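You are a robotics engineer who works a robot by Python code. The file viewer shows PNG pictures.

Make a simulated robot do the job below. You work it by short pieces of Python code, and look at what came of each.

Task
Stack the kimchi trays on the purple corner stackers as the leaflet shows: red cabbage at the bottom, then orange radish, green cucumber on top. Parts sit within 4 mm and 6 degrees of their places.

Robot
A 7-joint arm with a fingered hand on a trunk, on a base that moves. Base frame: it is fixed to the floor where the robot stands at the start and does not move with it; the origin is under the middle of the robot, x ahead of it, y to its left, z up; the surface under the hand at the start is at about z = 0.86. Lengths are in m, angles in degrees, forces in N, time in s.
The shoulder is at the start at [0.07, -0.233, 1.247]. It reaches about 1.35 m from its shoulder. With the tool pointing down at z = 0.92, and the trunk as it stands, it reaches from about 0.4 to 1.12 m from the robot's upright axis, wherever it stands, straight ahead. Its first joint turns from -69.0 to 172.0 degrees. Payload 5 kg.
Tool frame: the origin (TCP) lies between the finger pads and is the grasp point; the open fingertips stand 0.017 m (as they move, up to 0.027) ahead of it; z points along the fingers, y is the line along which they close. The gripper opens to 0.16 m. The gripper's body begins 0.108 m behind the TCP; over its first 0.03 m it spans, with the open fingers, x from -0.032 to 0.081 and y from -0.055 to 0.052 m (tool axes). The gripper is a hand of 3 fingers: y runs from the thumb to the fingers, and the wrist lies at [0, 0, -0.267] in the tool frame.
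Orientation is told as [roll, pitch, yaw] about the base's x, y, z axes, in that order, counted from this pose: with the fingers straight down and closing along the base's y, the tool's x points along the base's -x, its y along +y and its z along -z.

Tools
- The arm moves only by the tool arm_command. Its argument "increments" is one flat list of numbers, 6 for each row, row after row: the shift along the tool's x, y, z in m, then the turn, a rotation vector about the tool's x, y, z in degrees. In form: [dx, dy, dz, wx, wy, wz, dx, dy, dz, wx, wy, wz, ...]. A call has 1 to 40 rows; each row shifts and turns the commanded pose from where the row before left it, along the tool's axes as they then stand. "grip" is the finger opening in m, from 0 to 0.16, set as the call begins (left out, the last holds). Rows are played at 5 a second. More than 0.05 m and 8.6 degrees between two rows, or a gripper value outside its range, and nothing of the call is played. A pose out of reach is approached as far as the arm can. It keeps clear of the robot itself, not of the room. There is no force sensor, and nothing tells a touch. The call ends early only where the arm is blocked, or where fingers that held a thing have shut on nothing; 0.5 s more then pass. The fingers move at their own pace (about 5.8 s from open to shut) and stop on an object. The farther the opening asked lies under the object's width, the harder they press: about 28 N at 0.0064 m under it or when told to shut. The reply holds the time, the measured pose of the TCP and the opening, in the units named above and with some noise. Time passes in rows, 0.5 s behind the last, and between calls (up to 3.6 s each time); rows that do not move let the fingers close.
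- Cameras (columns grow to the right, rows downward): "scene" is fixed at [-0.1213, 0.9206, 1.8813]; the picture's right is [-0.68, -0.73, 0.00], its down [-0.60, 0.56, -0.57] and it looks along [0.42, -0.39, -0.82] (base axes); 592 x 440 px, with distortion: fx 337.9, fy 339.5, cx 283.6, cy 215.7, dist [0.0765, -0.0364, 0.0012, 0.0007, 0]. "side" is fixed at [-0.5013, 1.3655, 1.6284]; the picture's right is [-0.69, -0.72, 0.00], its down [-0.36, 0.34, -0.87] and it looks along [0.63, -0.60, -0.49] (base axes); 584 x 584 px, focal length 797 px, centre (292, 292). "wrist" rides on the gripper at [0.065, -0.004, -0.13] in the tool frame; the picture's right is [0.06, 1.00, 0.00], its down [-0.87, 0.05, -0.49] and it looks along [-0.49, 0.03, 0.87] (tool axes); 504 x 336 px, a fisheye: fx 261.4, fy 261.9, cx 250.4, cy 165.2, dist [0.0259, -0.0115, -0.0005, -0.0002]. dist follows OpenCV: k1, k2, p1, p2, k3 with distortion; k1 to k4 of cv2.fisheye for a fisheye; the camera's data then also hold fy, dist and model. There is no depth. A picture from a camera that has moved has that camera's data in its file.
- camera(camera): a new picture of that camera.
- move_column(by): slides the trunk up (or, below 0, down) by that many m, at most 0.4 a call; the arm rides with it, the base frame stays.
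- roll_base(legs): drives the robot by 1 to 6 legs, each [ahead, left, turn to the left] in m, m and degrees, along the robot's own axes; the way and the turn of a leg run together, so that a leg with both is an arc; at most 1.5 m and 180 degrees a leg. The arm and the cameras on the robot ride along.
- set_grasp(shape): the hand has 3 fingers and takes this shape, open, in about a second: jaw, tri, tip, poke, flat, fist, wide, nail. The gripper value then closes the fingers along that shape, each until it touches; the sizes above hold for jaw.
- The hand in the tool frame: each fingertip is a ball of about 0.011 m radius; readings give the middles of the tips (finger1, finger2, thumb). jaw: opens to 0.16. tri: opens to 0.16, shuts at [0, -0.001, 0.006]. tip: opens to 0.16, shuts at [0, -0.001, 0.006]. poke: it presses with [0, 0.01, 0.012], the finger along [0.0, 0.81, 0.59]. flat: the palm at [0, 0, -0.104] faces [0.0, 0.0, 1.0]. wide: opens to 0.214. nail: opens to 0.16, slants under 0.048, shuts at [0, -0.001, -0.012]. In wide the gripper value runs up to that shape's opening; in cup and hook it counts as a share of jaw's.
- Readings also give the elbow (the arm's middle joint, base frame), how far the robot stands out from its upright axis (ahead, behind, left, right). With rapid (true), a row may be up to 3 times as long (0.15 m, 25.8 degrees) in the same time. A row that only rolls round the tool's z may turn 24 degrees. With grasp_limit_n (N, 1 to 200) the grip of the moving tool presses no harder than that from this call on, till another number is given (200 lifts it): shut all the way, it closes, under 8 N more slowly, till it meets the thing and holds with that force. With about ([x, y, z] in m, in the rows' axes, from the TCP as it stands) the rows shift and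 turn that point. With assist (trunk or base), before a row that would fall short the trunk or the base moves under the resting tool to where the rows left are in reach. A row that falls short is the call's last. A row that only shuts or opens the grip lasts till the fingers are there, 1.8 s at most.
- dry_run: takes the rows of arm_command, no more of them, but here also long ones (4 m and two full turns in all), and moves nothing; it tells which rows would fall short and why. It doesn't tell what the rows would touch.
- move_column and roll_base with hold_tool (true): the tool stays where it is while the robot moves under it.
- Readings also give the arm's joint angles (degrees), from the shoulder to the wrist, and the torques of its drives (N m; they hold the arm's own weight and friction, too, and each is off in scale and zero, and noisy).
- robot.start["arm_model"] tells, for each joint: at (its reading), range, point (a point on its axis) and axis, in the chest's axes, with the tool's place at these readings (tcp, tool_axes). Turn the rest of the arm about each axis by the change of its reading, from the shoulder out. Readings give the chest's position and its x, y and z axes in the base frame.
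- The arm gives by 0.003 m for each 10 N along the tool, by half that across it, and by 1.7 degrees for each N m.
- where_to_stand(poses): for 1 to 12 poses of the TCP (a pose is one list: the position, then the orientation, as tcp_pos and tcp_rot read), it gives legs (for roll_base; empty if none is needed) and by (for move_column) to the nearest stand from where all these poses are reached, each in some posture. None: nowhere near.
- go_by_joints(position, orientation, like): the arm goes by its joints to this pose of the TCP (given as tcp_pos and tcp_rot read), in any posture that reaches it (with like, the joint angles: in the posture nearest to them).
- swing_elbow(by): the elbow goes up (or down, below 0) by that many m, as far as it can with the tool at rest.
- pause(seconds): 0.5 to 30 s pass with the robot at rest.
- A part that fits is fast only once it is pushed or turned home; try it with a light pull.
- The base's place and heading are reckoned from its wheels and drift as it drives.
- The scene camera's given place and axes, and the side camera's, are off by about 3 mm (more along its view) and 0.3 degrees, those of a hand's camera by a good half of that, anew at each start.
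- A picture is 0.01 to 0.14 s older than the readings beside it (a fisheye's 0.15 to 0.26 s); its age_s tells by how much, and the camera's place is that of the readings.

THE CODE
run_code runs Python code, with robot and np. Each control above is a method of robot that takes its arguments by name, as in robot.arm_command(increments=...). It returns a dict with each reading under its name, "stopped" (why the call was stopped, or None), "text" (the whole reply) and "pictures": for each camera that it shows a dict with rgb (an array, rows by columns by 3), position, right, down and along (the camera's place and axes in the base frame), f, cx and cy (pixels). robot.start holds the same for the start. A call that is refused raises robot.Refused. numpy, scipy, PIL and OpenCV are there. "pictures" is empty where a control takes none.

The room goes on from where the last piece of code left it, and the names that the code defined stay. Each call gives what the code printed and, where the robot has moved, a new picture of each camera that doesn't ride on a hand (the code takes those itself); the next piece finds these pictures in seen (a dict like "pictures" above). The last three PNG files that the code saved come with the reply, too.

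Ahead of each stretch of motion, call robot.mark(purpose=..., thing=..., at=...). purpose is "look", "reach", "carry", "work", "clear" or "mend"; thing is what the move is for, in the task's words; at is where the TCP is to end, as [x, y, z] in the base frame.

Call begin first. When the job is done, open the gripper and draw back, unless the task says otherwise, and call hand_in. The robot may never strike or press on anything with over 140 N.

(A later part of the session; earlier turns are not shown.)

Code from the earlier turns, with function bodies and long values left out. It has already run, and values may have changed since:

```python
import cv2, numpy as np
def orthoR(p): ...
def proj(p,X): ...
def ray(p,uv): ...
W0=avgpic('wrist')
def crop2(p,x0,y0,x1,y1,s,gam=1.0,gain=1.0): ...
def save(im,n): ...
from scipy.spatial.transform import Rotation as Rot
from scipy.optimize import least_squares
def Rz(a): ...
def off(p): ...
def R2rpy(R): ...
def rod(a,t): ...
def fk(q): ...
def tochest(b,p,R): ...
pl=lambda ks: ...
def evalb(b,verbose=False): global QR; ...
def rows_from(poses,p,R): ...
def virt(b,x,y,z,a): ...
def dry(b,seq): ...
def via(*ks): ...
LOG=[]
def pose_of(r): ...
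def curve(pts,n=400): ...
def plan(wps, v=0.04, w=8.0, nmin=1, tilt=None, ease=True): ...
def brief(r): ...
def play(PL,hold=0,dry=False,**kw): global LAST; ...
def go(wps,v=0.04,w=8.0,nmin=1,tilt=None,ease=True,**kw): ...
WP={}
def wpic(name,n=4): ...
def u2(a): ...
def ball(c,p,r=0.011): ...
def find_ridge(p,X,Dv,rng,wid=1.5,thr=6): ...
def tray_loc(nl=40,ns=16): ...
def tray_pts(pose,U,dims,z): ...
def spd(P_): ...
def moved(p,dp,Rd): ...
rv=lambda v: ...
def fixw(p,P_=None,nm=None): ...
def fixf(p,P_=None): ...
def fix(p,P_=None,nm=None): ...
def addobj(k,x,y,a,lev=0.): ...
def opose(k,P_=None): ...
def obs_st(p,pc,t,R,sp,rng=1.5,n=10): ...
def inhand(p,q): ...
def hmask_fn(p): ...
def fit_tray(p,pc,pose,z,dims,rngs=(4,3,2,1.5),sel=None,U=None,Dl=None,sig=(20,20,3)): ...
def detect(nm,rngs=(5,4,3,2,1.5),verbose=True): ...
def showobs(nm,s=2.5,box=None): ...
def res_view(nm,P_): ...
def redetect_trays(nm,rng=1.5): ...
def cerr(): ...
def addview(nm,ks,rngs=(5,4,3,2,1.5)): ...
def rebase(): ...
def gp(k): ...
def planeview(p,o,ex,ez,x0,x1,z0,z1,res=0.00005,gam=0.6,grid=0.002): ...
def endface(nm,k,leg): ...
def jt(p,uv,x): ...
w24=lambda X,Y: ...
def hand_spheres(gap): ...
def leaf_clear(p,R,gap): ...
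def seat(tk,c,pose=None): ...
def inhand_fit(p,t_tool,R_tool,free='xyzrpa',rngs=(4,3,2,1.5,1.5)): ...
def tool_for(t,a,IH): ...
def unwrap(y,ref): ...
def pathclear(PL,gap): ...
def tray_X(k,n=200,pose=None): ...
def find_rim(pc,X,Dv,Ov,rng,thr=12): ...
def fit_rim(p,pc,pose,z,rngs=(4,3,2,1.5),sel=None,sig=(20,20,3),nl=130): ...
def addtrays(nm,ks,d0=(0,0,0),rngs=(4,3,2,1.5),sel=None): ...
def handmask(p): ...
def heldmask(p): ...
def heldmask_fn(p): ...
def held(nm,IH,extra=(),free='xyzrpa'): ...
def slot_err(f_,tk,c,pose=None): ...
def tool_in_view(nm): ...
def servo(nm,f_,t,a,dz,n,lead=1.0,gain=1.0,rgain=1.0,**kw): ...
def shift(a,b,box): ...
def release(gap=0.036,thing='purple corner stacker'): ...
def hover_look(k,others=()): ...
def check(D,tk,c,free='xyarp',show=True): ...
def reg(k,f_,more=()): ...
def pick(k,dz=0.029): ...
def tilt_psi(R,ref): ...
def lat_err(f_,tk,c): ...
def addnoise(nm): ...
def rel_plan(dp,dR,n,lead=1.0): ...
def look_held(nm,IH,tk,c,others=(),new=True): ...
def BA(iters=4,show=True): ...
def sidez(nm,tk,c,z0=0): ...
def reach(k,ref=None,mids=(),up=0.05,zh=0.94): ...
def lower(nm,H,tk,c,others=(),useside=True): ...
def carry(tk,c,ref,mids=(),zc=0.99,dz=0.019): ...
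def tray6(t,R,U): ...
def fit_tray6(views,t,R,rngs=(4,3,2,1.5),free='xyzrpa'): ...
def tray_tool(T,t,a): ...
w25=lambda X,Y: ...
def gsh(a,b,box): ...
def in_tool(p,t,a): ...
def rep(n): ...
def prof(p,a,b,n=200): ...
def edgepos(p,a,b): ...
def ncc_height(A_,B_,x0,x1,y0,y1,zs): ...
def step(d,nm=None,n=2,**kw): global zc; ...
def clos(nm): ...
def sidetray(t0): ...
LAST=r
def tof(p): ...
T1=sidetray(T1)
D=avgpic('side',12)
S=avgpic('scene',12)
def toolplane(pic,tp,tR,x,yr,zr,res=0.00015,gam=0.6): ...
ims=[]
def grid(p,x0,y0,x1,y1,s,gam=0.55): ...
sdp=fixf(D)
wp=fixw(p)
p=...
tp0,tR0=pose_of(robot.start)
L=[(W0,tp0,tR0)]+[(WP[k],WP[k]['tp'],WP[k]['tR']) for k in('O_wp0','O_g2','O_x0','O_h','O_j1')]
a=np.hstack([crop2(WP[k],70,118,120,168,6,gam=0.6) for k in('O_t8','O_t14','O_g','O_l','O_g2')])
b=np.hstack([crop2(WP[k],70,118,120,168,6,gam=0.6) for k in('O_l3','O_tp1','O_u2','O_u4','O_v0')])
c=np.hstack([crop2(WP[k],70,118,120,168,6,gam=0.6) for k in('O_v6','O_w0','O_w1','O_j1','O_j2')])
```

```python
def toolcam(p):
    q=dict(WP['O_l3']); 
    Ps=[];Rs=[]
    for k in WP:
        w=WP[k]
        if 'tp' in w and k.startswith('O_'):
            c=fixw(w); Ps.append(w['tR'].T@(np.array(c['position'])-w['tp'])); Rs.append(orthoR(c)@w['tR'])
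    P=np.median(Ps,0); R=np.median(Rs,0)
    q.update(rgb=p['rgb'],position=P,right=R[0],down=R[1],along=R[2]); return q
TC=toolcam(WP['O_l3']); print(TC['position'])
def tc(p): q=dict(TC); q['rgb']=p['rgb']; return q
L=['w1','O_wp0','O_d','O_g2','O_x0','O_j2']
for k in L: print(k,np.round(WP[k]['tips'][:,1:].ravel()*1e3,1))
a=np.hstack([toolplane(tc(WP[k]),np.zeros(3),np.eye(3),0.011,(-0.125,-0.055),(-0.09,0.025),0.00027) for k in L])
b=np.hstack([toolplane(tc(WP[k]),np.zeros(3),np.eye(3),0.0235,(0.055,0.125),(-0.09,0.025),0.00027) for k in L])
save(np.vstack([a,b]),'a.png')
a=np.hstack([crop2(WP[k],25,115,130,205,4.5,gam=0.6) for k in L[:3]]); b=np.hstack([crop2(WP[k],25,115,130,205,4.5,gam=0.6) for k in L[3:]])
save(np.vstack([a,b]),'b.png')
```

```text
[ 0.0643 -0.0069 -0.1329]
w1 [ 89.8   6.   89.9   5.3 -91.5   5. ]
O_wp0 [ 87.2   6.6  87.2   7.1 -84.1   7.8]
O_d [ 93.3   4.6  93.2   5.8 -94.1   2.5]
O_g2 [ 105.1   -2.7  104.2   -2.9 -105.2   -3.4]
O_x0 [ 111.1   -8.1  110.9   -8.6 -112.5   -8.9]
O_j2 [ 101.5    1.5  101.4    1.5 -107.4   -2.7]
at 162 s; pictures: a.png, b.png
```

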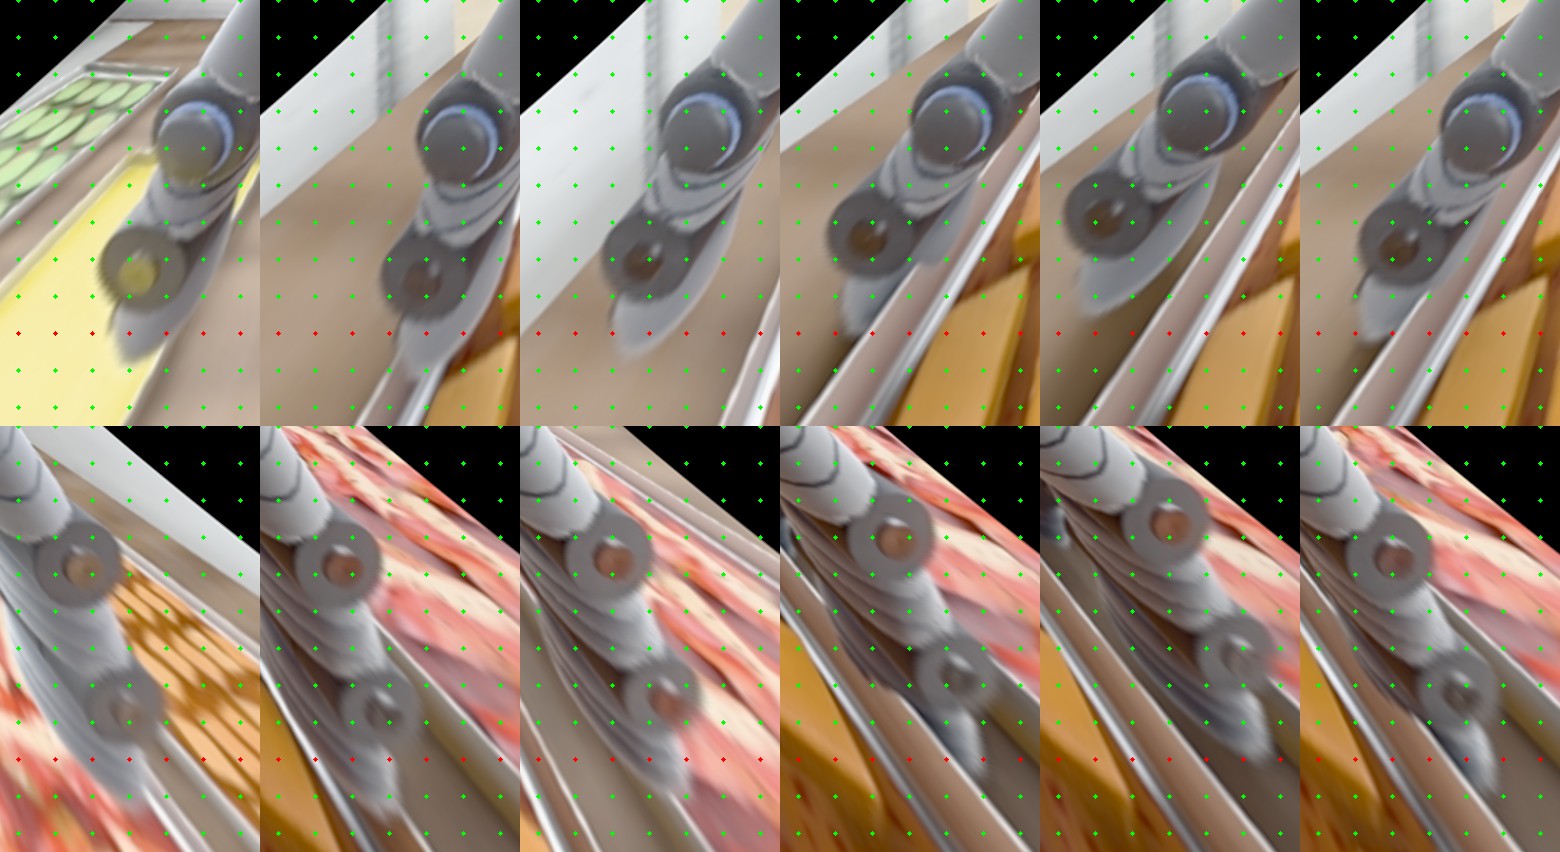

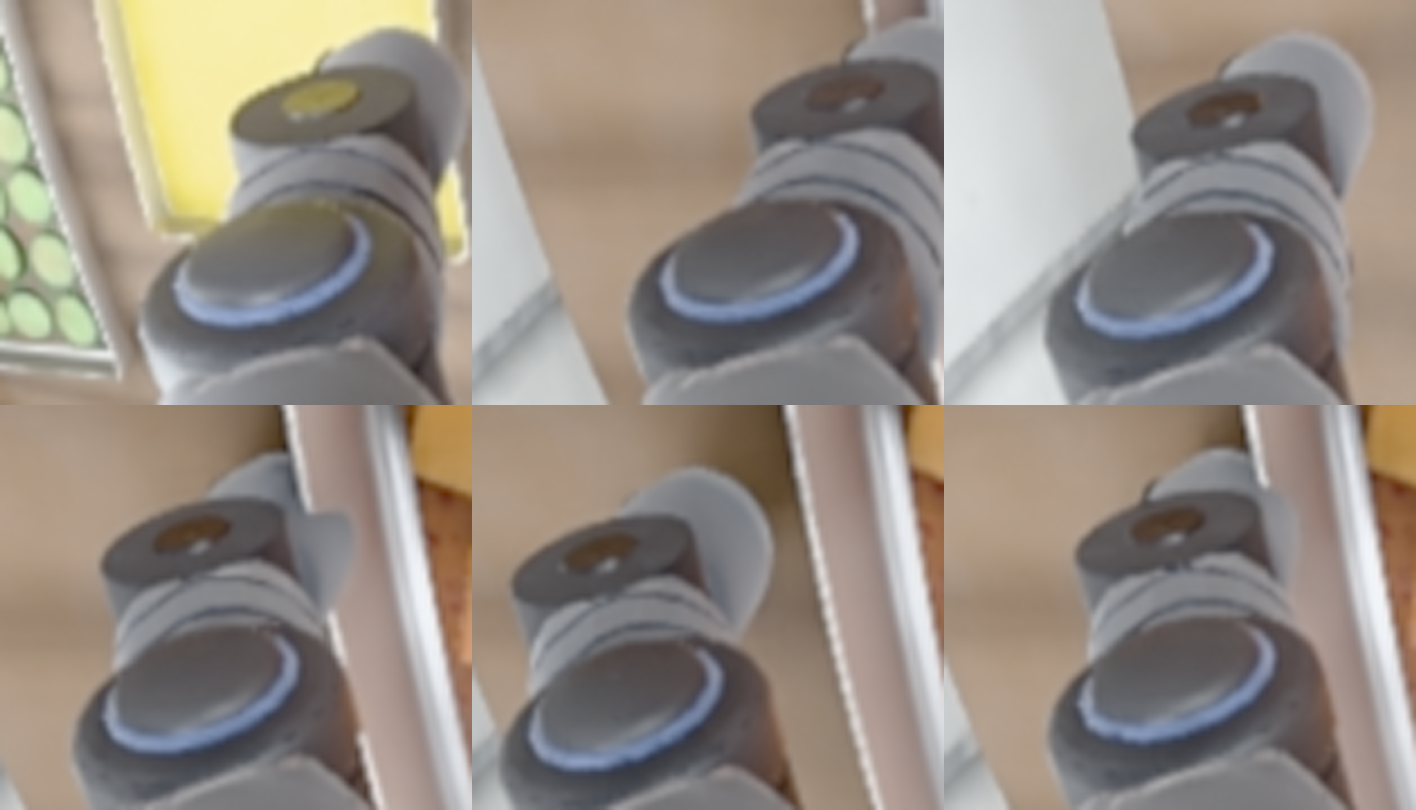

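```python
am=robot.start['arm_model']; print(am)
def jac(r):
    q=np.array(r['joint angles'],float); J=np.zeros((6,7)); o=fk(q); p0,R0=o[0],o[1]; A=np.array(r['chest axes']).T
    for i in range(7):
        d=q.copy(); d[i]+=0.01; o=fk(d); J[:3,i]=A@(o[0]-p0)/np.radians(0.01); J[3:,i]=A@Rot.from_matrix(o[1]@R0.T).as_rotvec()/np.radians(0.01)
    return J
J=jac(LAST); print(np.round(J,3))
t0=np.mean([r['joint torques'] for r,c in LOG if r['clock'] in(83.8,96.0,121.9,158.8,159.5)],0); print(t0)
rs=[r for r,c in LOG if r['clock']>83]+[dict(clock=160.4,**{'joint torques':[57.75,-5.52,12.54,2.01,1.21,-0.87,-0.31]})]
for r in rs:
    dt=np.array(r['joint torques'])-t0; w=1/np.array([.3,.25,.15,.15,.05,.05,.05]); F=np.linalg.lstsq(-J[:3].T*w[:,None],dt*w,rcond=None)[0]
    print(r['clock'],np.round(dt,2),'F on hand',np.round(F,1))
```

```text
{'at': [129.18, 34.8, -107.04, 113.07, -83.7, 31.35, 75.16], 'range': [[-66.0, 170.0], [-23.0, 147.0], [-147.0, 147.0], [2.0, 144.0], [-84.0, 84.0], [-115.0, 115.0], [-172.0, 172.0]], 'point': [[0.0649, -0.1409, 0.0013], [0.0649, -0.2288, 0.0016], [0.1717, -0.3247, 0.0898], [0.444, -0.5187, 0.3], [0.6067, -0.1257, 0.2787], [0.6546, -0.1388, 0.1987], [0.655, -0.1391, 0.1437]], 'axis': [[0.0, -1.0, 0.0035], [0.635, -0.0027, -0.7725], [0.6343, -0.5689, 0.5234], [-0.4779, 0.2435, 0.844], [0.8217, -0.2157, 0.5275], [0.2562, 0.9666, -0.0039], [0.0073, -0.006, -1.0]], 'slides': [False, False, False, False, False, False, False], 'tcp': [0.6566, -0.1404, -0.0681], 'tool_axes': [[-1.0, 0.0, -0.0073], [0.0001, 1.0, -0.006], [0.0073, -0.006, -1.0]]}
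[[ 0.588  0.586 -0.147 -0.583 -0.047 -0.264  0.   ]
 [ 0.052 -0.552  0.54  -0.05   0.358 -0.035  0.   ]
 [ 0.573 -0.024  0.4   -0.035  0.001 -0.002  0.   ]
 [ 0.086 -0.048  0.954 -0.091  0.991 -0.132  0.008]
 [-0.996 -0.007  0.296  0.437  0.131  0.991  0.004]
 [ 0.003 -0.999 -0.048  0.895  0.036  0.003 -1.   ]]
[63.228 -5.326 13.696  1.784  0.484 -0.598 -0.306]
83.8 [-0.31 -0.3  -0.14 -0.45  0.03 -0.02 -0.05] F on hand [-0.2 -0.2  0.5]
85.4 [-2.33 -0.19 -0.51 -0.25  0.05  0.03 -0.05] F on hand [ 0.1 -0.3  2.4]
86.9 [11.15  0.01  4.35 -0.88 -0.08  0.08  0.01] F on hand [ -0.5   0.6 -14.3]
88.2 [ 1.33  2.29  0.92 -0.61  0.01  0.09 -0.06] F on hand [-0.4  0.3 -2.5]
94.8 [-0.29  0.83  0.16  0.02  0.08 -0.05  0.01] F on hand [-0.2 -0.2  0.1]
96.0 [ 0.1   0.27 -0.02 -0.03 -0.1   0.12  0.02] F on hand [ 0.2  0.4 -0.4]
98.3 [-1.93  0.14 -0.73  0.07 -0.    0.09 -0.03] F on hand [0.2 0.  2.3]
99.7 [10.6  -0.16  4.29 -0.46 -0.04  0.12 -0.05] F on hand [ -0.1   0.6 -13.9]
103.6 [11.04 -0.21  4.34 -0.31 -0.1  -0.07  0.01] F on hand [ -0.5   0.6 -14.2]
108.3 [-4.1   1.82 -1.76 -0.12 -0.07 -0.41 -0.07] F on hand [-1.1 -0.1  5.6]
108.8 [-10.62   1.5   -4.9   -0.46   0.08  -0.7   -0.1 ] F on hand [-1.9 -0.9 15.4]
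109.5 [-15.58   2.4   -6.42  -0.88   0.34  -1.36  -0.08] F on hand [-3.5 -2.2 22.3]
110.2 [-22.38   2.88  -9.17  -0.2    0.04  -1.06  -0.08] F on hand [-2.4 -1.4 30. ]
111.0 [ 0.    0.25  0.   -0.38  0.05 -0.23 -0.09] F on hand [-0.7 -0.3  0.3]
111.7 [ 7.91 -0.17  3.55  0.43 -0.08  0.47  0.03] F on hand [  1.2   0.8 -11.4]
113.2 [-16.64   2.98  -5.72   0.14   0.46  -0.09  -0.2 ] F on hand [-0.2 -1.6 20.9]
114.3 [-0.41  0.67  0.08 -0.45  0.11  0.15 -0.07] F on hand [ 0.  -0.2  0.2]
115.8 [-0.11  1.09  0.33 -0.16  0.02  0.08 -0.03] F on hand [-0.   0.1 -0.5]
116.6 [-0.2   0.55 -0.16 -0.03 -0.02  0.09 -0.  ] F on hand [0.1 0.2 0.2]
117.4 [-4.94  1.77 -1.6  -0.49  0.12 -0.79 -0.12] F on hand [-2.1 -0.9  6.7]
118.3 [-0.27  1.27  0.59 -0.37  0.09  0.14 -0.05] F on hand [ 0.  -0.1 -0.7]
119.5 [-0.15  1.09  0.36 -0.03  0.08  0.06 -0.02] F on hand [-0.  -0.1 -0.4]
120.9 [-0.65  0.64  0.21  0.32  0.09  0.05 -0.08] F on hand [ 0.2 -0.1  0.2]
121.9 [ 0.04 -0.13  0.07  0.14 -0.08  0.01  0.03] F on hand [ 0.1  0.2 -0.4]
124.1 [-3.35  0.73 -1.5   0.92 -0.71  0.63 -0.05] F on hand [1.8 2.2 2.2]
125.4 [-3.24  1.32 -1.39  0.73 -0.73  0.63 -0.04] F on hand [1.7 2.3 1.9]
126.7 [-3.62  1.03 -1.82  0.98 -0.73  0.63 -0.05] F on hand [1.8 2.3 2.8]
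128.0 [-4.04  0.82 -2.15  0.76 -0.83  0.58  0.03] F on hand [1.6 2.4 3.5]
129.3 [-3.42  0.95 -1.83  0.82 -0.84  0.59 -0.05] F on hand [1.6 2.5 2.5]
130.6 [-3.94  1.24 -1.91  0.72 -0.82  0.58 -0.05] F on hand [1.6 2.5 3. ]
138.2 [-0.37  2.   -0.92 -0.06 -0.45 -0.29 -0.08] F on hand [-1.   1.2  0.8]
138.9 [ 3.66  1.84  0.45 -0.   -0.52 -0.15 -0.1 ] F on hand [-0.7  1.6 -4.2]
139.8 [ 5.51 -0.26  2.35  0.07 -0.26  0.15  0.02] F on hand [ 0.4  0.9 -8.1]
140.5 [ 5.39  0.07  2.28  0.54 -0.13  0.6  -0.  ] F on hand [ 1.5  1.  -8. ]
141.4 [ 4.44 -0.83  2.35  0.64 -0.    0.64 -0.05] F on hand [ 1.8  0.5 -7.2]
142.0 [-3.48 -0.39 -0.63  0.5  -0.04  0.31 -0.02] F on hand [1.1 0.1 2.8]
143.9 [-2.55  0.09 -0.52  0.34  0.03  0.23 -0.06] F on hand [ 0.8 -0.   2.3]
144.7 [-17.75   2.32  -7.77   0.73  -0.65  -0.06  -0.02] F on hand [ 0.2  1.2 22.2]
145.4 [-21.02   3.44  -9.13  -0.75   0.15  -1.41  -0.08] F on hand [-3.7 -1.8 29.6]
145.8 [-25.28   3.07 -10.34  -0.05  -0.25  -1.05  -0.07] F on hand [-2.3 -0.8 33. ]
146.5 [-27.05   3.54 -11.22  -0.48  -0.04  -1.34  -0.05] F on hand [-3.2 -1.5 36.3]
147.1 [-28.26   2.74 -11.98  -0.69  -0.08  -1.15  -0.04] F on hand [-2.8 -1.5 38.1]
147.8 [-29.74   1.94 -11.88  -0.18   0.05  -0.79  -0.04] F on hand [-1.6 -1.7 38.9]
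148.8 [-3.14  0.81 -0.95  1.69 -0.76  1.16 -0.02] F on hand [3.4 2.7 0.5]
150.6 [10.35 -0.31  4.33 -0.32  0.06  0.16 -0.08] F on hand [  0.1   0.3 -13.6]
155.8 [-0.63  0.42  0.41 -0.1   0.06  0.21 -0.06] F on hand [ 0.4 -0.  -0.3]
156.7 [-0.39  0.79  0.38 -0.01 -0.01 -0.02 -0.07] F on hand [-0.1  0.  -0.4]
157.9 [ 0.43  0.77  0.49  0.13  0.08 -0.01 -0.  ] F on hand [-0.  -0.1 -0.9]
158.8 [ 0.06  0.17  0.06  0.05  0.07 -0.05 -0.  ] F on hand [-0.1 -0.2  0.1]
159.5 [ 0.1   0.01  0.01  0.31  0.1  -0.05  0.02] F on hand [ 0.  -0.2  0.2]
161.5 [ 2.74 -1.68  2.22 -0.32  0.81 -0.07 -0.03] F on hand [-0.1 -2.2 -3.3]
160.4 [-5.48 -0.19 -1.16  0.23  0.73 -0.27 -0.  ] F on hand [-0.3 -2.3  7.3]
at 162 s; pictures: none, as the robot has not moved
```

```python
def gray(p,s): 
    g=np.log(np.asarray(p['rgb'],np.float32)[...,1]+10); return cv2.GaussianBlur(g,(0,0),s)-cv2.GaussianBlur(g,(0,0),12)
def relfit(ref,p,z0,x0=None,scales=(4,2,1.0),xr=(-0.10,0.085),yr=(-0.068,0.068)):
    X,Y=np.meshgrid(np.arange(*xr,0.0015),np.arange(*yr,0.0015)); P=np.c_[X.ravel(),Y.ravel(),0*X.ravel()]; c=np.array([0,0,z0])
    q0_=proj(TC,P+c); ok=(q0_[:,1]>14)&(q0_[:,1]<285); P=P[ok]; q0_=q0_[ok]; v=np.zeros(6) if x0 is None else np.array(x0,float)
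    from scipy.ndimage import map_coordinates as mc
    for s in scales:
        a=mc(gray(ref,s),q0_.T[::-1],order=1); g=gray(p,s)
        def res(v):
            b=mc(g,proj(TC,P@rv(v[3:]).T+c+v[:3]*1e-3).T[::-1],order=1,mode='nearest'); return b*(a.std()/b.std())-a
        r=least_squares(lambda u:res(u-100),v+100,diff_step=3e-4,loss='soft_l1',f_scale=0.05); v=r.x-100
    return v,np.sqrt(np.mean(r.fun**2))
REL={}
for k in [k for k in WP if k.startswith('O_') and k not in('O_h','O_h2','O_h3','O_h4','O_d','O_q2','O_r0','O_r1','O_s','O_wp0')]:
    v,e=relfit(WP['O_g'],WP[k],-0.005); REL[k]=v
    print('%-6s'%k,tof(WP[k])[0],'xyz',np.round(v[:3],2),'rot',np.round(v[3:],2),'dz at f1,f2,th',np.round([v[2]+np.radians(v[3])*y-np.radians(v[4])*x for x,y in((15,95),(-15,95),(0,-95))],2),round(e,3))
```

```text
O_g0   83.8 xyz [ 0.35 -0.62 -0.41] rot [ 0.06  0.06 -0.02] dz at f1,f2,th [-0.32 -0.29 -0.51] 0.031
O_g    85.4 xyz [0. 0. 0.] rot [0. 0. 0.] dz at f1,f2,th [0. 0. 0.] 0.0
O_l    86.9 xyz [0.08 0.21 1.28] rot [-0.02  0.44  0.  ] dz at f1,f2,th [1.13 1.36 1.32] 0.035
O_g2   98.3 xyz [ 2.6  -0.28 -0.03] rot [-0.05  0.1   0.12] dz at f1,f2,th [-0.13 -0.08  0.04] 0.041
O_l1   99.7 xyz [ 2.58 -0.21  1.04] rot [-0.12 -0.01  0.12] dz at f1,f2,th [0.85 0.84 1.24] 0.039
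O_l2   None xyz [ 2.57 -0.34  1.37] rot [ 0.08 -0.07  0.13] dz at f1,f2,th [1.52 1.49 1.24] 0.04
O_l3   103.6 xyz [ 2.48 -0.38  1.79] rot [ 0.3 -0.8  0.1] dz at f1,f2,th [2.5  2.08 1.3 ] 0.043
O_l4   None xyz [ 2.62 -0.54  8.1 ] rot [-0.1   0.26  0.12] dz at f1,f2,th [7.87 8.   8.27] 0.045
O_p0   108.3 xyz [ 2.59 -0.52  7.45] rot [-0.14  0.18  0.13] dz at f1,f2,th [7.16 7.26 7.68] 0.043
O_p1   108.8 xyz [ 2.52 -0.45  7.07] rot [-0.14  0.21  0.13] dz at f1,f2,th [6.79 6.9  7.3 ] 0.041
O_p2   109.5 xyz [ 2.49 -0.    6.29] rot [-0.18  0.19  0.13] dz at f1,f2,th [5.93 6.03 6.59] 0.04
O_p3   110.2 xyz [2.44 0.21 5.67] rot [-0.31  0.08  0.12] dz at f1,f2,th [5.14 5.18 6.18] 0.041
O_q0   111.0 xyz [ 2.47 -0.16  6.73] rot [-0.32  0.16  0.14] dz at f1,f2,th [6.15 6.23 7.27] 0.042
O_q1   111.7 xyz [ 2.59 -0.3   7.22] rot [-0.32  0.21  0.13] dz at f1,f2,th [6.63 6.74 7.75] 0.043
O_t0   121.9 xyz [ 1.64 -1.23  1.56] rot [-0.05  0.19  0.25] dz at f1,f2,th [1.43 1.53 1.64] 0.041
O_t8   124.1 xyz [ 1.56 -0.34  1.03] rot [-0.33  0.17  0.25] dz at f1,f2,th [0.43 0.53 1.58] 0.039
O_t14  125.4 xyz [ 1.55 -0.27  0.97] rot [-0.26  0.14  0.24] dz at f1,f2,th [0.5  0.57 1.41] 0.038
O_t20  126.7 xyz [ 1.56 -0.33  1.45] rot [-0.38  0.14  0.25] dz at f1,f2,th [0.78 0.86 2.08] 0.039
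O_t26  128.0 xyz [ 1.55 -0.21  1.56] rot [-0.28  0.16  0.25] dz at f1,f2,th [1.06 1.15 2.01] 0.038
O_t34  129.3 xyz [ 1.56 -0.12  1.45] rot [-0.24  0.18  0.24] dz at f1,f2,th [1.01 1.1  1.85] 0.039
O_t60  129.3 xyz [ 1.56 -0.12  1.46] rot [-0.24  0.17  0.24] dz at f1,f2,th [1.02 1.11 1.85] 0.039
O_tp0  None xyz [ 1.55 -0.15  1.52] rot [-0.2   0.13  0.24] dz at f1,f2,th [1.15 1.22 1.85] 0.038
O_tp1  128.0 xyz [ 1.55 -0.15  1.52] rot [-0.19  0.13  0.24] dz at f1,f2,th [1.16 1.23 1.84] 0.038
O_u0   138.2 xyz [ 1.47 -0.46  1.62] rot [-0.2   0.14  0.22] dz at f1,f2,th [1.25 1.33 1.95] 0.04
O_u1   138.9 xyz [ 1.49 -0.48  1.86] rot [-0.26  0.23  0.23] dz at f1,f2,th [1.38 1.5  2.28] 0.04
O_u2   139.8 xyz [ 1.48 -0.27  3.03] rot [-0.2   0.26  0.21] dz at f1,f2,th [2.63 2.76 3.37] 0.039
O_u3   140.5 xyz [1.64 0.05 4.47] rot [-0.25  0.29  0.17] dz at f1,f2,th [3.98 4.13 4.89] 0.041
O_u4   141.4 xyz [1.85 0.37 6.71] rot [-0.31  0.31  0.15] dz at f1,f2,th [6.11 6.27 7.23] 0.042
O_v0   143.9 xyz [ 1.82 -0.02  6.73] rot [-0.25  0.28  0.14] dz at f1,f2,th [6.24 6.39 7.14] 0.04
O_v1   144.7 xyz [1.76 0.06 5.88] rot [-0.23  0.2   0.14] dz at f1,f2,th [5.44 5.55 6.27] 0.042
O_v2   145.4 xyz [1.72 0.11 5.56] rot [-0.26  0.14  0.15] dz at f1,f2,th [5.09 5.17 5.99] 0.042
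O_v3   145.8 xyz [1.63 0.36 5.25] rot [-0.28  0.13  0.16] dz at f1,f2,th [4.75 4.82 5.72] 0.043
O_v4   146.5 xyz [1.32 0.7  3.15] rot [-0.5   0.07  0.18] dz at f1,f2,th [2.3  2.33 3.98] 0.04
O_v5   147.1 xyz [1.17 0.66 1.63] rot [-0.56  0.02  0.2 ] dz at f1,f2,th [0.69 0.7  2.56] 0.04
O_v6   147.8 xyz [ 0.93  0.66 -0.78] rot [-0.57 -0.02  0.2 ] dz at f1,f2,th [-1.73 -1.74  0.17] 0.037
O_w0   148.8 xyz [ 0.99  0.7  -0.2 ] rot [-0.43  0.12  0.19] dz at f1,f2,th [-0.94 -0.88  0.51] 0.038
O_w1   150.6 xyz [0.96 0.71 1.38] rot [-0.62 -0.24  0.19] dz at f1,f2,th [0.42 0.29 2.4 ] 0.041
O_x0   158.8 xyz [1.38 0.3  5.38] rot [-0.27  0.26  0.16] dz at f1,f2,th [4.87 5.01 5.83] 0.044
O_j0   159.5 xyz [0.68 0.75 0.73] rot [-0.25  0.27  0.13] dz at f1,f2,th [0.25 0.39 1.15] 0.039
O_j1   None xyz [0.91 0.62 1.84] rot [-0.57 -0.12  0.14] dz at f1,f2,th [0.92 0.86 2.79] 0.04
O_j2   161.5 xyz [ 0.9  -2.22  5.73] rot [-0.45 -0.09  0.16] dz at f1,f2,th [5.01 4.96 6.47] 0.046
O_j3   161.5 xyz [ 0.9  -2.22  5.73] rot [-0.45 -0.09  0.16] dz at f1,f2,th [5.01 4.96 6.47] 0.046
at 162 s; pictures: none, as the robot has not moved
```

```python
def onx(px,x):
    d=ray(TC,np.array(px,float)); d=np.ravel(d[1] if isinstance(d,tuple) else d); P=TC['position']; return (P+d*(x-P[0])/d[0])[1:]*1e3
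BX={'tPIP':((48,168,94,194),0.0125),'tDIP':((50,137,86,152),0.011),'tTIP':((70,123,89,136),0.006),'fPIP':((440,165,480,196),0.0215),'fDIP':((428,133,460,152),0.0215),'f2':((398,178,418,215),-0.008)}
im=crop2(WP['O_g2'],0,100,504,240,3,gam=0.6).copy()
for b,_ in BX.values(): cv2.rectangle(im,(b[0]*3,(b[1]-100)*3),(b[2]*3,(b[3]-100)*3),(0,255,0),1)
save(im,'a.png')
for k in REL:
    s='%-6s dz %5.2f y %5.2f|'%(k,REL[k][2],REL[k][1])
    for n,(b,x) in BX.items():
        d=gsh(WP['O_g2'],WP[k],b); c=np.array([(b[0]+b[2])/2,(b[1]+b[3])/2])
        s+=' %s %s'%(n,'   --     ' if d is None else '%5.2f %5.2f'%tuple(onx(c+d,x)-onx(c,x)))
    print(s)
```

```text
O_g0   dz -0.41 y -0.62| tPIP -3.39 -2.91 tDIP    --      tTIP -1.40 -1.96 fPIP  3.50 -3.68 fDIP    --      f2  3.83  4.07
O_g    dz  0.00 y  0.00| tPIP  0.23  0.25 tDIP  0.30  0.25 tTIP  0.48  0.65 fPIP  0.00  0.26 fDIP  0.43 -0.11 f2  0.10  0.05
O_l    dz  1.28 y  0.21| tPIP  0.62  0.57 tDIP  0.91  0.90 tTIP    --      fPIP -0.27 -0.11 fDIP -0.65  0.03 f2  0.17  0.40
O_g2   dz -0.03 y -0.28| tPIP  0.00  0.00 tDIP  0.00  0.00 tTIP  0.00  0.00 fPIP  0.00  0.00 fDIP  0.00  0.00 f2  0.00  0.00
O_l1   dz  1.04 y -0.21| tPIP  0.32  0.30 tDIP  0.47  0.39 tTIP  0.45  1.33 fPIP -0.15  0.10 fDIP -0.74  0.45 f2 -0.09  0.57
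O_l2   dz  1.37 y -0.34| tPIP  0.25  0.27 tDIP  0.39  0.37 tTIP  0.17  1.50 fPIP -0.66  0.69 fDIP -1.10  0.71 f2 -0.52  0.78
O_l3   dz  1.79 y -0.38| tPIP  0.27  0.26 tDIP  0.41  0.39 tTIP -0.09  2.80 fPIP -1.06  0.94 fDIP -2.15  0.94 f2 -0.91  0.65
O_l4   dz  8.10 y -0.54| tPIP  0.63  0.60 tDIP  1.32  1.04 tTIP    --      fPIP -1.33  1.24 fDIP -4.03  1.65 f2 -1.37  0.87
O_p0   dz  7.45 y -0.52| tPIP  0.62  0.56 tDIP  1.04  0.57 tTIP    --      fPIP -1.12  1.03 fDIP -3.40  1.36 f2 -1.27  0.65
O_p1   dz  7.07 y -0.45| tPIP  0.56  0.54 tDIP  1.24  0.98 tTIP  1.98  7.57 fPIP -0.97  0.88 fDIP -3.43  1.26 f2 -1.22  0.47
O_p2   dz  6.29 y -0.00| tPIP  0.47  0.48 tDIP  1.16  0.93 tTIP    --      fPIP -0.74  0.57 fDIP -2.58  0.75 f2 -0.41  0.41
O_p3   dz  5.67 y  0.21| tPIP  0.51  0.48 tDIP  1.16  0.94 tTIP    --      fPIP -0.43  0.26 fDIP -1.81  0.60 f2 -0.33 -0.17
O_q0   dz  6.73 y -0.16| tPIP  0.58  0.53 tDIP  1.24  1.01 tTIP    --      fPIP -0.63  0.43 fDIP -2.61  0.68 f2 -0.78 -0.31
O_q1   dz  7.22 y -0.30| tPIP  0.64  0.57 tDIP  1.32  1.01 tTIP    --      fPIP -0.76  0.55 fDIP -3.06  0.97 f2 -0.69  0.06
O_t0   dz  1.56 y -1.23| tPIP -2.67 -2.47 tDIP -5.51 -4.45 tTIP  0.79 -1.79 fPIP  2.92 -3.10 fDIP    --      f2  7.14  7.75
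O_t8   dz  1.03 y -0.34| tPIP  0.40  0.40 tDIP -0.01  0.12 tTIP -0.19  1.15 fPIP  0.41 -0.51 fDIP  0.70 -0.57 f2 -1.00 -1.46
O_t14  dz  0.97 y -0.27| tPIP -0.06 -0.00 tDIP -0.07 -0.04 tTIP  0.26  0.95 fPIP  0.20 -0.29 fDIP  0.45 -0.31 f2 -0.43 -0.61
O_t20  dz  1.45 y -0.33| tPIP  0.60  0.59 tDIP  0.52  0.48 tTIP  0.25  2.48 fPIP  0.09 -0.07 fDIP  0.13 -0.12 f2 -0.15 -0.14
O_t26  dz  1.56 y -0.21| tPIP  0.42  0.40 tDIP  0.47  0.44 tTIP  0.64  1.30 fPIP -0.09  0.07 fDIP -0.02  0.05 f2  0.01  0.43
O_t34  dz  1.45 y -0.12| tPIP -0.10 -0.12 tDIP  0.38  0.18 tTIP  0.42  0.72 fPIP -0.06  0.04 fDIP  0.01  0.04 f2  0.12  0.45
O_t60  dz  1.46 y -0.12| tPIP -0.10 -0.12 tDIP  0.38  0.20 tTIP  0.98  1.13 fPIP -0.06  0.03 fDIP -0.03  0.01 f2  0.13  0.47
O_tp0  dz  1.52 y -0.15| tPIP -0.11 -0.13 tDIP  0.35  0.20 tTIP  0.95  1.15 fPIP -0.28  0.28 fDIP -0.11  0.25 f2  0.19  0.71
O_tp1  dz  1.52 y -0.15| tPIP -0.12 -0.14 tDIP  0.35  0.20 tTIP  0.41  0.70 fPIP -0.28  0.27 fDIP -0.09  0.25 f2  0.20  0.70
O_u0   dz  1.62 y -0.46| tPIP  0.16  0.17 tDIP  0.12  0.18 tTIP  0.02  1.39 fPIP -0.21  0.19 fDIP -0.13  0.24 f2 -0.65 -0.05
O_u1   dz  1.86 y -0.48| tPIP  0.28  0.26 tDIP  0.28  0.28 tTIP  0.23  1.62 fPIP -0.01 -0.01 fDIP -0.19  0.01 f2 -0.55 -0.05
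O_u2   dz  3.03 y -0.27| tPIP  0.50  0.50 tDIP  0.59  0.47 tTIP  0.68  2.50 fPIP -0.07  0.08 fDIP -0.44  0.30 f2 -0.17  0.13
O_u3   dz  4.47 y  0.05| tPIP  0.79  0.70 tDIP  1.10  0.96 tTIP  1.31  3.95 fPIP -0.14  0.06 fDIP -1.04  0.43 f2 -0.20 -0.02
O_u4   dz  6.71 y  0.37| tPIP  1.09  0.91 tDIP  1.57  1.09 tTIP    --      fPIP -0.29  0.13 fDIP -1.84  0.51 f2 -0.17 -0.16
O_v0   dz  6.73 y -0.02| tPIP  1.35  1.11 tDIP  1.72  1.30 tTIP    --      fPIP -0.71  0.66 fDIP -2.26  1.00 f2 -0.86  0.06
O_v1   dz  5.88 y  0.06| tPIP  1.30  1.06 tDIP  1.67  1.13 tTIP  2.66  6.35 fPIP -0.66  0.56 fDIP -1.77  0.86 f2 -0.74 -0.19
O_v2   dz  5.56 y  0.11| tPIP  1.29  1.05 tDIP  1.64  1.08 tTIP  1.78  4.41 fPIP -0.62  0.55 fDIP -1.45  0.76 f2 -0.70 -0.11
O_v3   dz  5.25 y  0.36| tPIP  1.30  1.05 tDIP  1.65  1.07 tTIP    --      fPIP -0.58  0.48 fDIP -1.11  0.59 f2 -0.51 -0.14
O_v4   dz  3.15 y  0.70| tPIP  1.22  1.04 tDIP  1.54  1.09 tTIP  1.86  3.00 fPIP -0.11  0.11 fDIP  0.30 -0.03 f2 -0.10 -0.12
O_v5   dz  1.63 y  0.66| tPIP  1.17  1.01 tDIP  1.19  1.00 tTIP  1.73  2.82 fPIP  0.04 -0.01 fDIP  0.52 -0.32 f2  0.85  0.49
O_v6   dz -0.78 y  0.66| tPIP  0.94  0.86 tDIP  0.73  0.64 tTIP  1.20  2.01 fPIP  0.10 -0.09 fDIP  1.09 -0.51 f2  0.94 -0.85
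O_w0   dz -0.20 y  0.70| tPIP  1.10  0.94 tDIP  1.05  1.05 tTIP  0.95  1.80 fPIP  0.13 -0.10 fDIP  1.06 -0.35 f2  1.20  0.10
O_w1   dz  1.38 y  0.71| tPIP  1.52  1.30 tDIP  1.56  1.07 tTIP    --      fPIP -0.43  0.09 fDIP -0.28  0.12 f2  0.64  0.57
O_x0   dz  5.38 y  0.30| tPIP -3.56 -2.98 tDIP    --      tTIP  3.11 -3.81 fPIP  3.30 -3.51 fDIP    --      f2  7.76  8.97
O_j0   dz  0.73 y  0.75| tPIP -3.53 -2.99 tDIP    --      tTIP  2.37 -3.63 fPIP  3.47 -3.66 fDIP    --      f2  4.54  5.20
O_j1   dz  1.84 y  0.62| tPIP  1.99  1.61 tDIP  2.16  1.41 tTIP  0.45  3.45 fPIP -1.71  1.89 fDIP  0.26  0.89 f2 -2.05  0.37
O_j2   dz  5.73 y -2.22| tPIP  2.44  2.05 tDIP  2.97  2.51 tTIP  0.19  4.79 fPIP -4.85  5.40 fDIP  0.18  0.88 f2    --     
O_j3   dz  5.73 y -2.22| tPIP  2.45  2.04 tDIP  2.97  2.49 tTIP -0.22  4.59 fPIP -4.88  5.38 fDIP  0.19  0.90 f2    --
at 162 s; pictures: a.png
```

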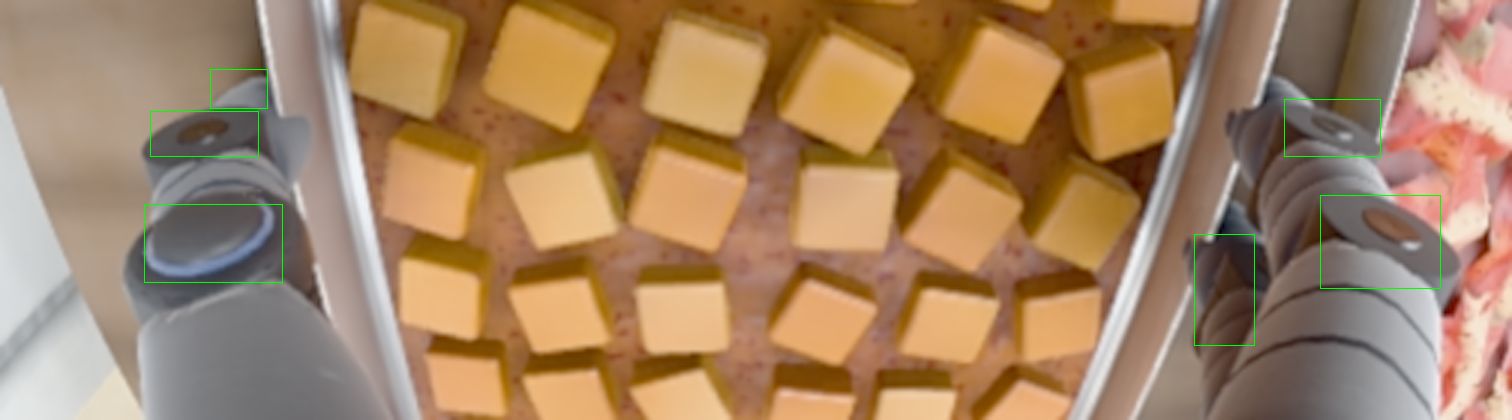

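```python
def topv(pic,xr,yr,z=0.86,res=0.001):
    xs=np.arange(xr[1],xr[0],-res); ys=np.arange(yr[1],yr[0],-res); Y,X=np.meshgrid(ys,xs); q=proj(pic,np.c_[X.ravel(),Y.ravel(),0*X.ravel()+z]).astype(np.float32)
    im=np.clip(cv2.remap(np.asarray(pic['rgb'],np.float32),q[:,0].reshape(X.shape),q[:,1].reshape(X.shape),cv2.INTER_CUBIC),0,255).astype(np.uint8)
    for x in np.arange(np.ceil(xr[0]*10),xr[1]*10):
        cv2.putText(im,'%.1f'%(x/10),(0,int((xr[1]-x/10)/res)+4),0,0.45,(0,255,0),1)
        for y in np.arange(np.ceil(yr[0]*10),yr[1]*10): cv2.circle(im,(int((yr[1]-y/10)/res),int((xr[1]-x/10)/res)),2,(0,255,0),-1)
    for y in np.arange(np.ceil(yr[0]*10),yr[1]*10): cv2.putText(im,'%.1f'%(y/10),(int((yr[1]-y/10)/res)-12,12),0,0.45,(0,255,0),1)
    return im
save(topv(fixf(S),(0,0.9),(-0.45,1.15)),'a.png'); save(topv(fixf(D),(0,0.9),(-0.45,1.15)),'b.png')
```

```text
at 162 s; pictures: a.png, b.png
```

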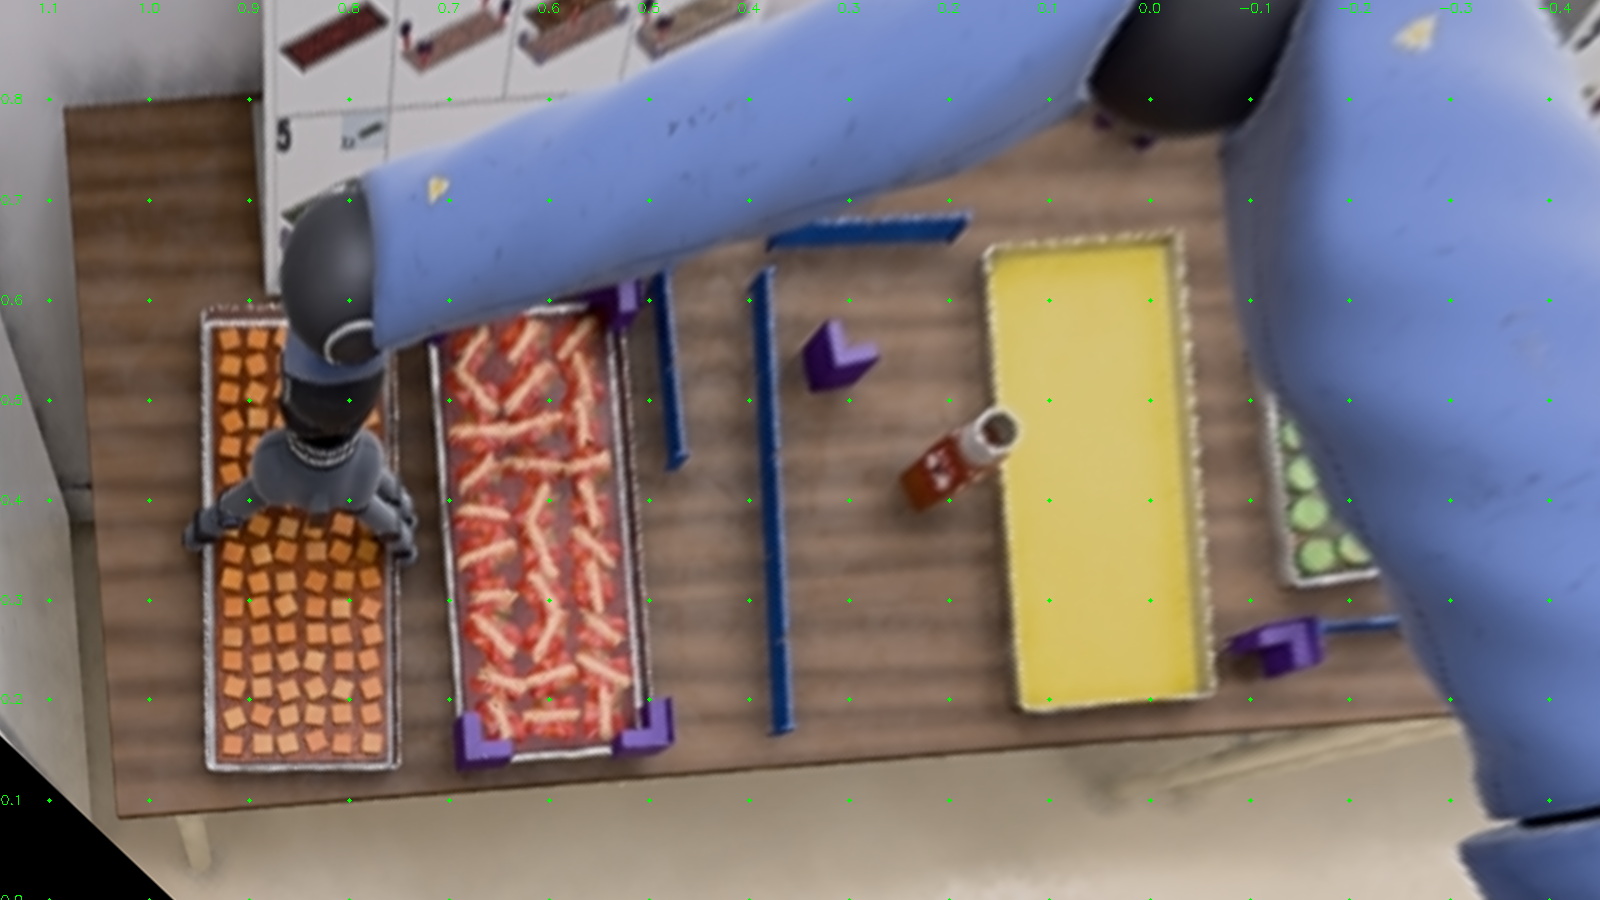

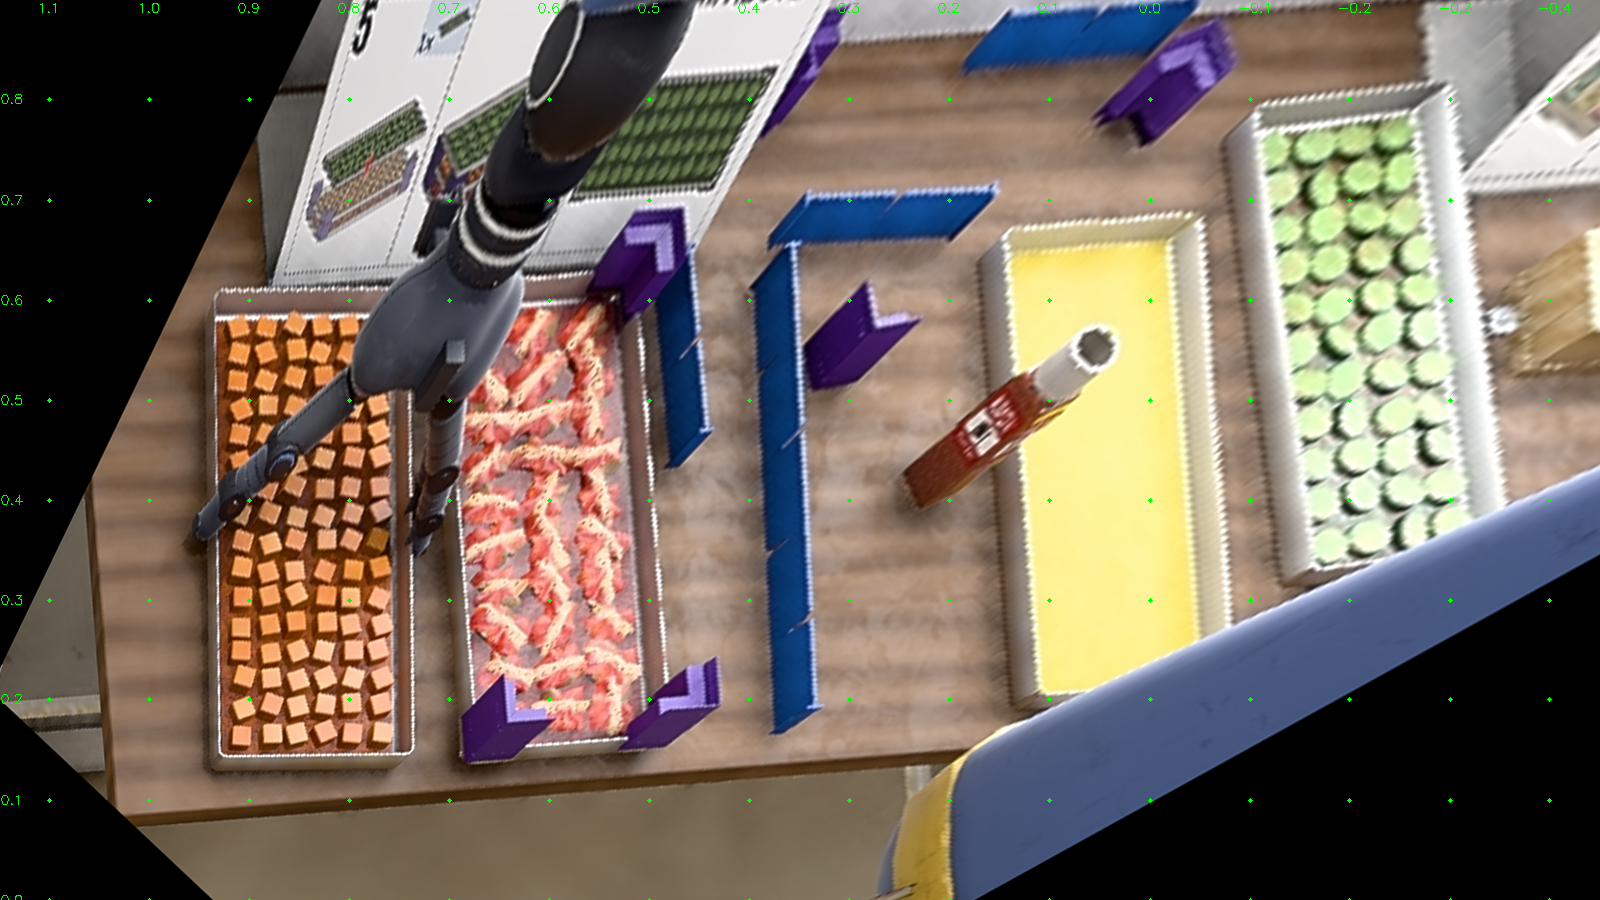

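```python
from scipy.ndimage import map_coordinates as mc, gaussian_filter1d as gf1
def edge_line(pic,P0,P1,w=0.012,n=60,z=0.86):
    P0=np.array(P0);P1=np.array(P1); d=(P1-P0)/np.linalg.norm(P1-P0); nrm=np.array([-d[1],d[0]]); s=np.arange(-w,w,0.0002); out=[]
    g=pic['rgb'].mean(2)
    for u in np.linspace(0,1,n):
        X=P0+(P1-P0)*u+np.outer(s,nrm); q=proj(pic,np.c_[X,0*s+z])-off(pic); pr=np.abs(gf1(mc(g,q.T[::-1],order=1),4,order=1)); out.append(X[pr.argmax()])
    out=np.array(out); vx,vy,x0,y0=cv2.fitLine(out.astype(np.float32),cv2.DIST_HUBER,0.001,1e-5,1e-5).ravel(); return np.array([x0,y0]),np.array([vx,vy])
def isect(a,b): t=np.linalg.solve(np.c_[a[1],-b[1]],b[0]-a[0]); return a[0]+t[0]*a[1]
Lf=edge_line(fixf(S),(0.086,1.02),(0.112,0.62)); Ll=edge_line(fixf(S),(0.10,1.034),(0.75,1.083))
print(Lf,Ll,isect(Lf,Ll),np.degrees(np.arctan(Ll[1][1]/Ll[1][0])),np.degrees(np.arctan(-Lf[1][0]/Lf[1][1])))
a=topv(fixf(S),(0.03,0.33),(0.8,1.1),res=0.0004); b=topv(fixf(D),(0.03,0.33),(0.8,1.1),res=0.0004)
save(np.hstack([crop2(a,0,0,750,750,1,gam=0.7),crop2(b,0,0,750,750,1,gam=0.7)]),'a.png')
rebase()
play(plan([[0.13,0.99,0.872,139.4]],v=0.03,w=5,tilt=[0,0]),dry=True)
```

```text
(array([0.1008, 0.7663], dtype=float32), array([ 0.0774, -0.997 ], dtype=float32)) (array([0.4454, 1.0604], dtype=float32), array([0.9968, 0.08  ], dtype=float32)) [0.0802 1.0311] 4.5898128 4.4389715
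12 would fall short: row 9, 10, 11, 12 (row 9: the arm would meet the robot's body; short by 0.028 m and 4.0 degrees; no clear posture reaches the last pose from here; it does with the base 0.0 m ahead and 0.1 to the left; it does with the tool turned by [10.0, 11.0, 0.0] degrees about the base axes; with assist the robot looks for a place from which the rows are in reach)
fingertips at the last pose, as now bent (base frame): [[0.076, 0.903, 0.87], [0.053, 0.922, 0.87], [0.198, 1.07, 0.875]]
at 162 s; pictures: scene, side, a.png
```

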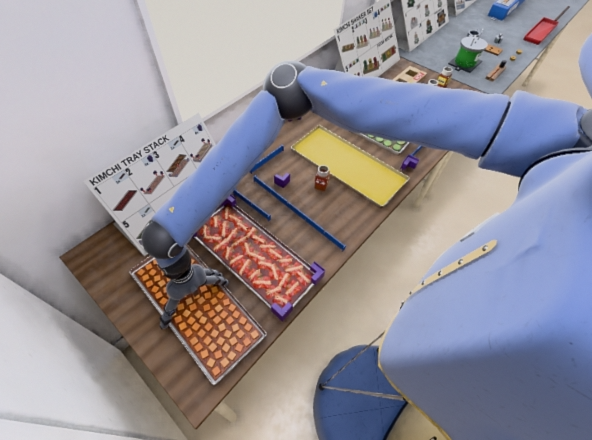

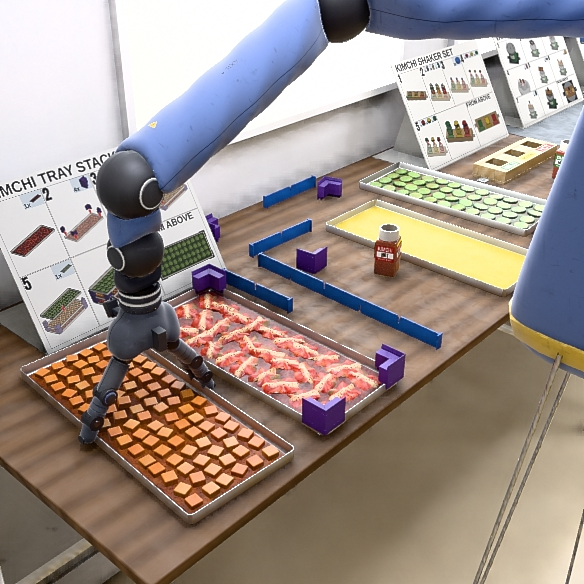

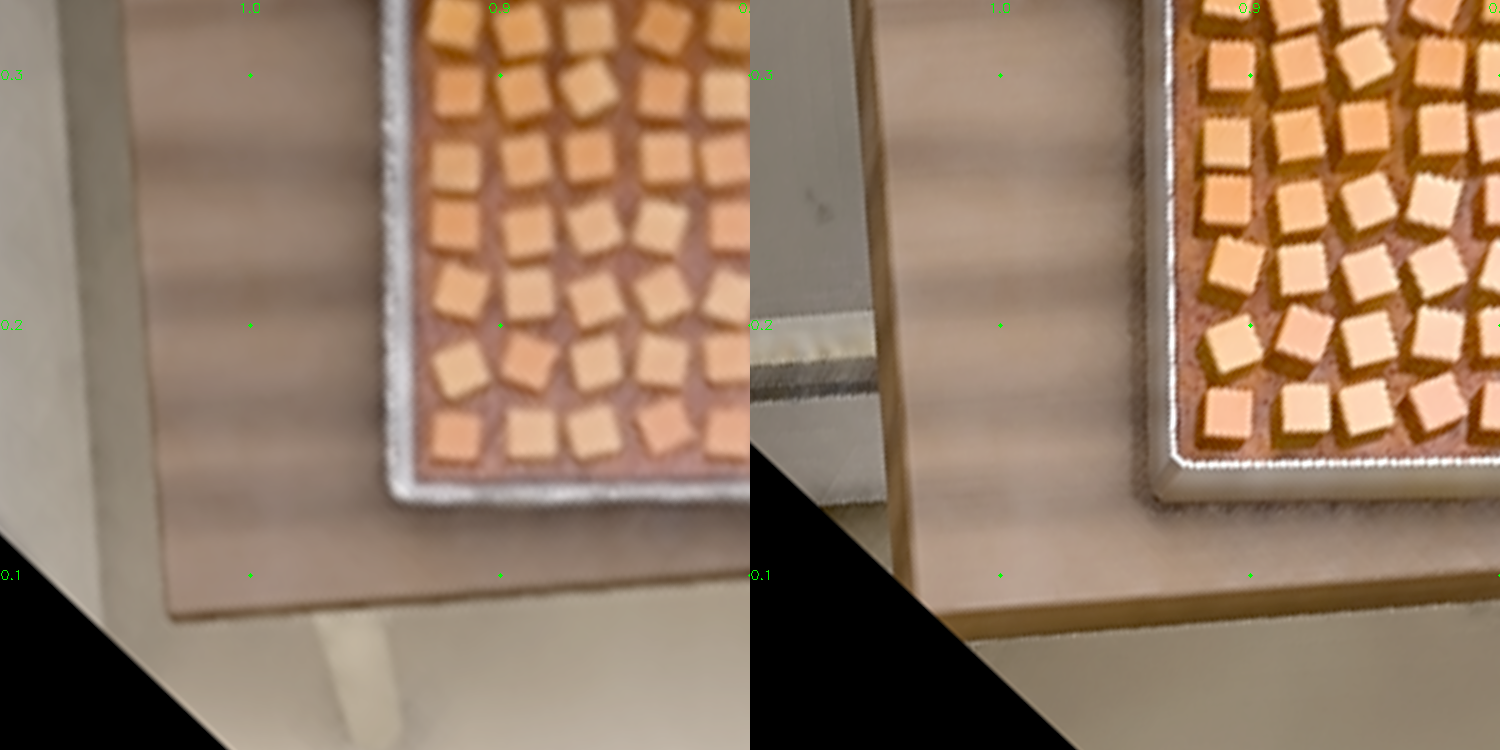

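```python
robot.mark(purpose='clear',thing='orange radish tray',at=[0.355,0.847,0.93])
LAST=robot.set_grasp(shape='wide'); print(LAST['fingertips'],LAST['finger_gap'])
f=reach('D',56,mids=[[0.42,0.6,1.02,118]],up=0.04,zh=0.945)
T1=sidetray(T1)
```

```text
[[0.0152, 0.1162, -0.0108], [-0.0145, 0.1163, -0.011], [0.0003, -0.1178, -0.0153]] 0.2121
rows 21 leaflet 0.1654 wall 0.2516
t 167.7 stop None pos [0.5277, 0.3282, 0.9479] rot [-0.3, 0.0, 56.4] gap 0.0406 
  err mm [ 3.6 -0.8  2.9] q [93.0, 36.8, -114.2, 97.0, -67.6, -0.8, 8.3] 
  tq [64.26, -4.82, 14.7, 2.25, 0.48, -0.43, -0.31] tips [[0.015, 0.0298, 0.006], [-0.0141, 0.0303, 0.0057], [-0.0002, -0.0319, 0.003]] chest [-0.2568, 0.4814, 1.4673]
D seen [0.5089 0.3416 0.8601] 146.2 d mm [2.2 0.9 0. ] rms 0.43 193
    tray [354.6 851.2 859.7] [-0.1   0.02  0.59] hand-tray [ 173.1 -523.    88.2]
at 168 s; pictures: scene, side, a.png
```

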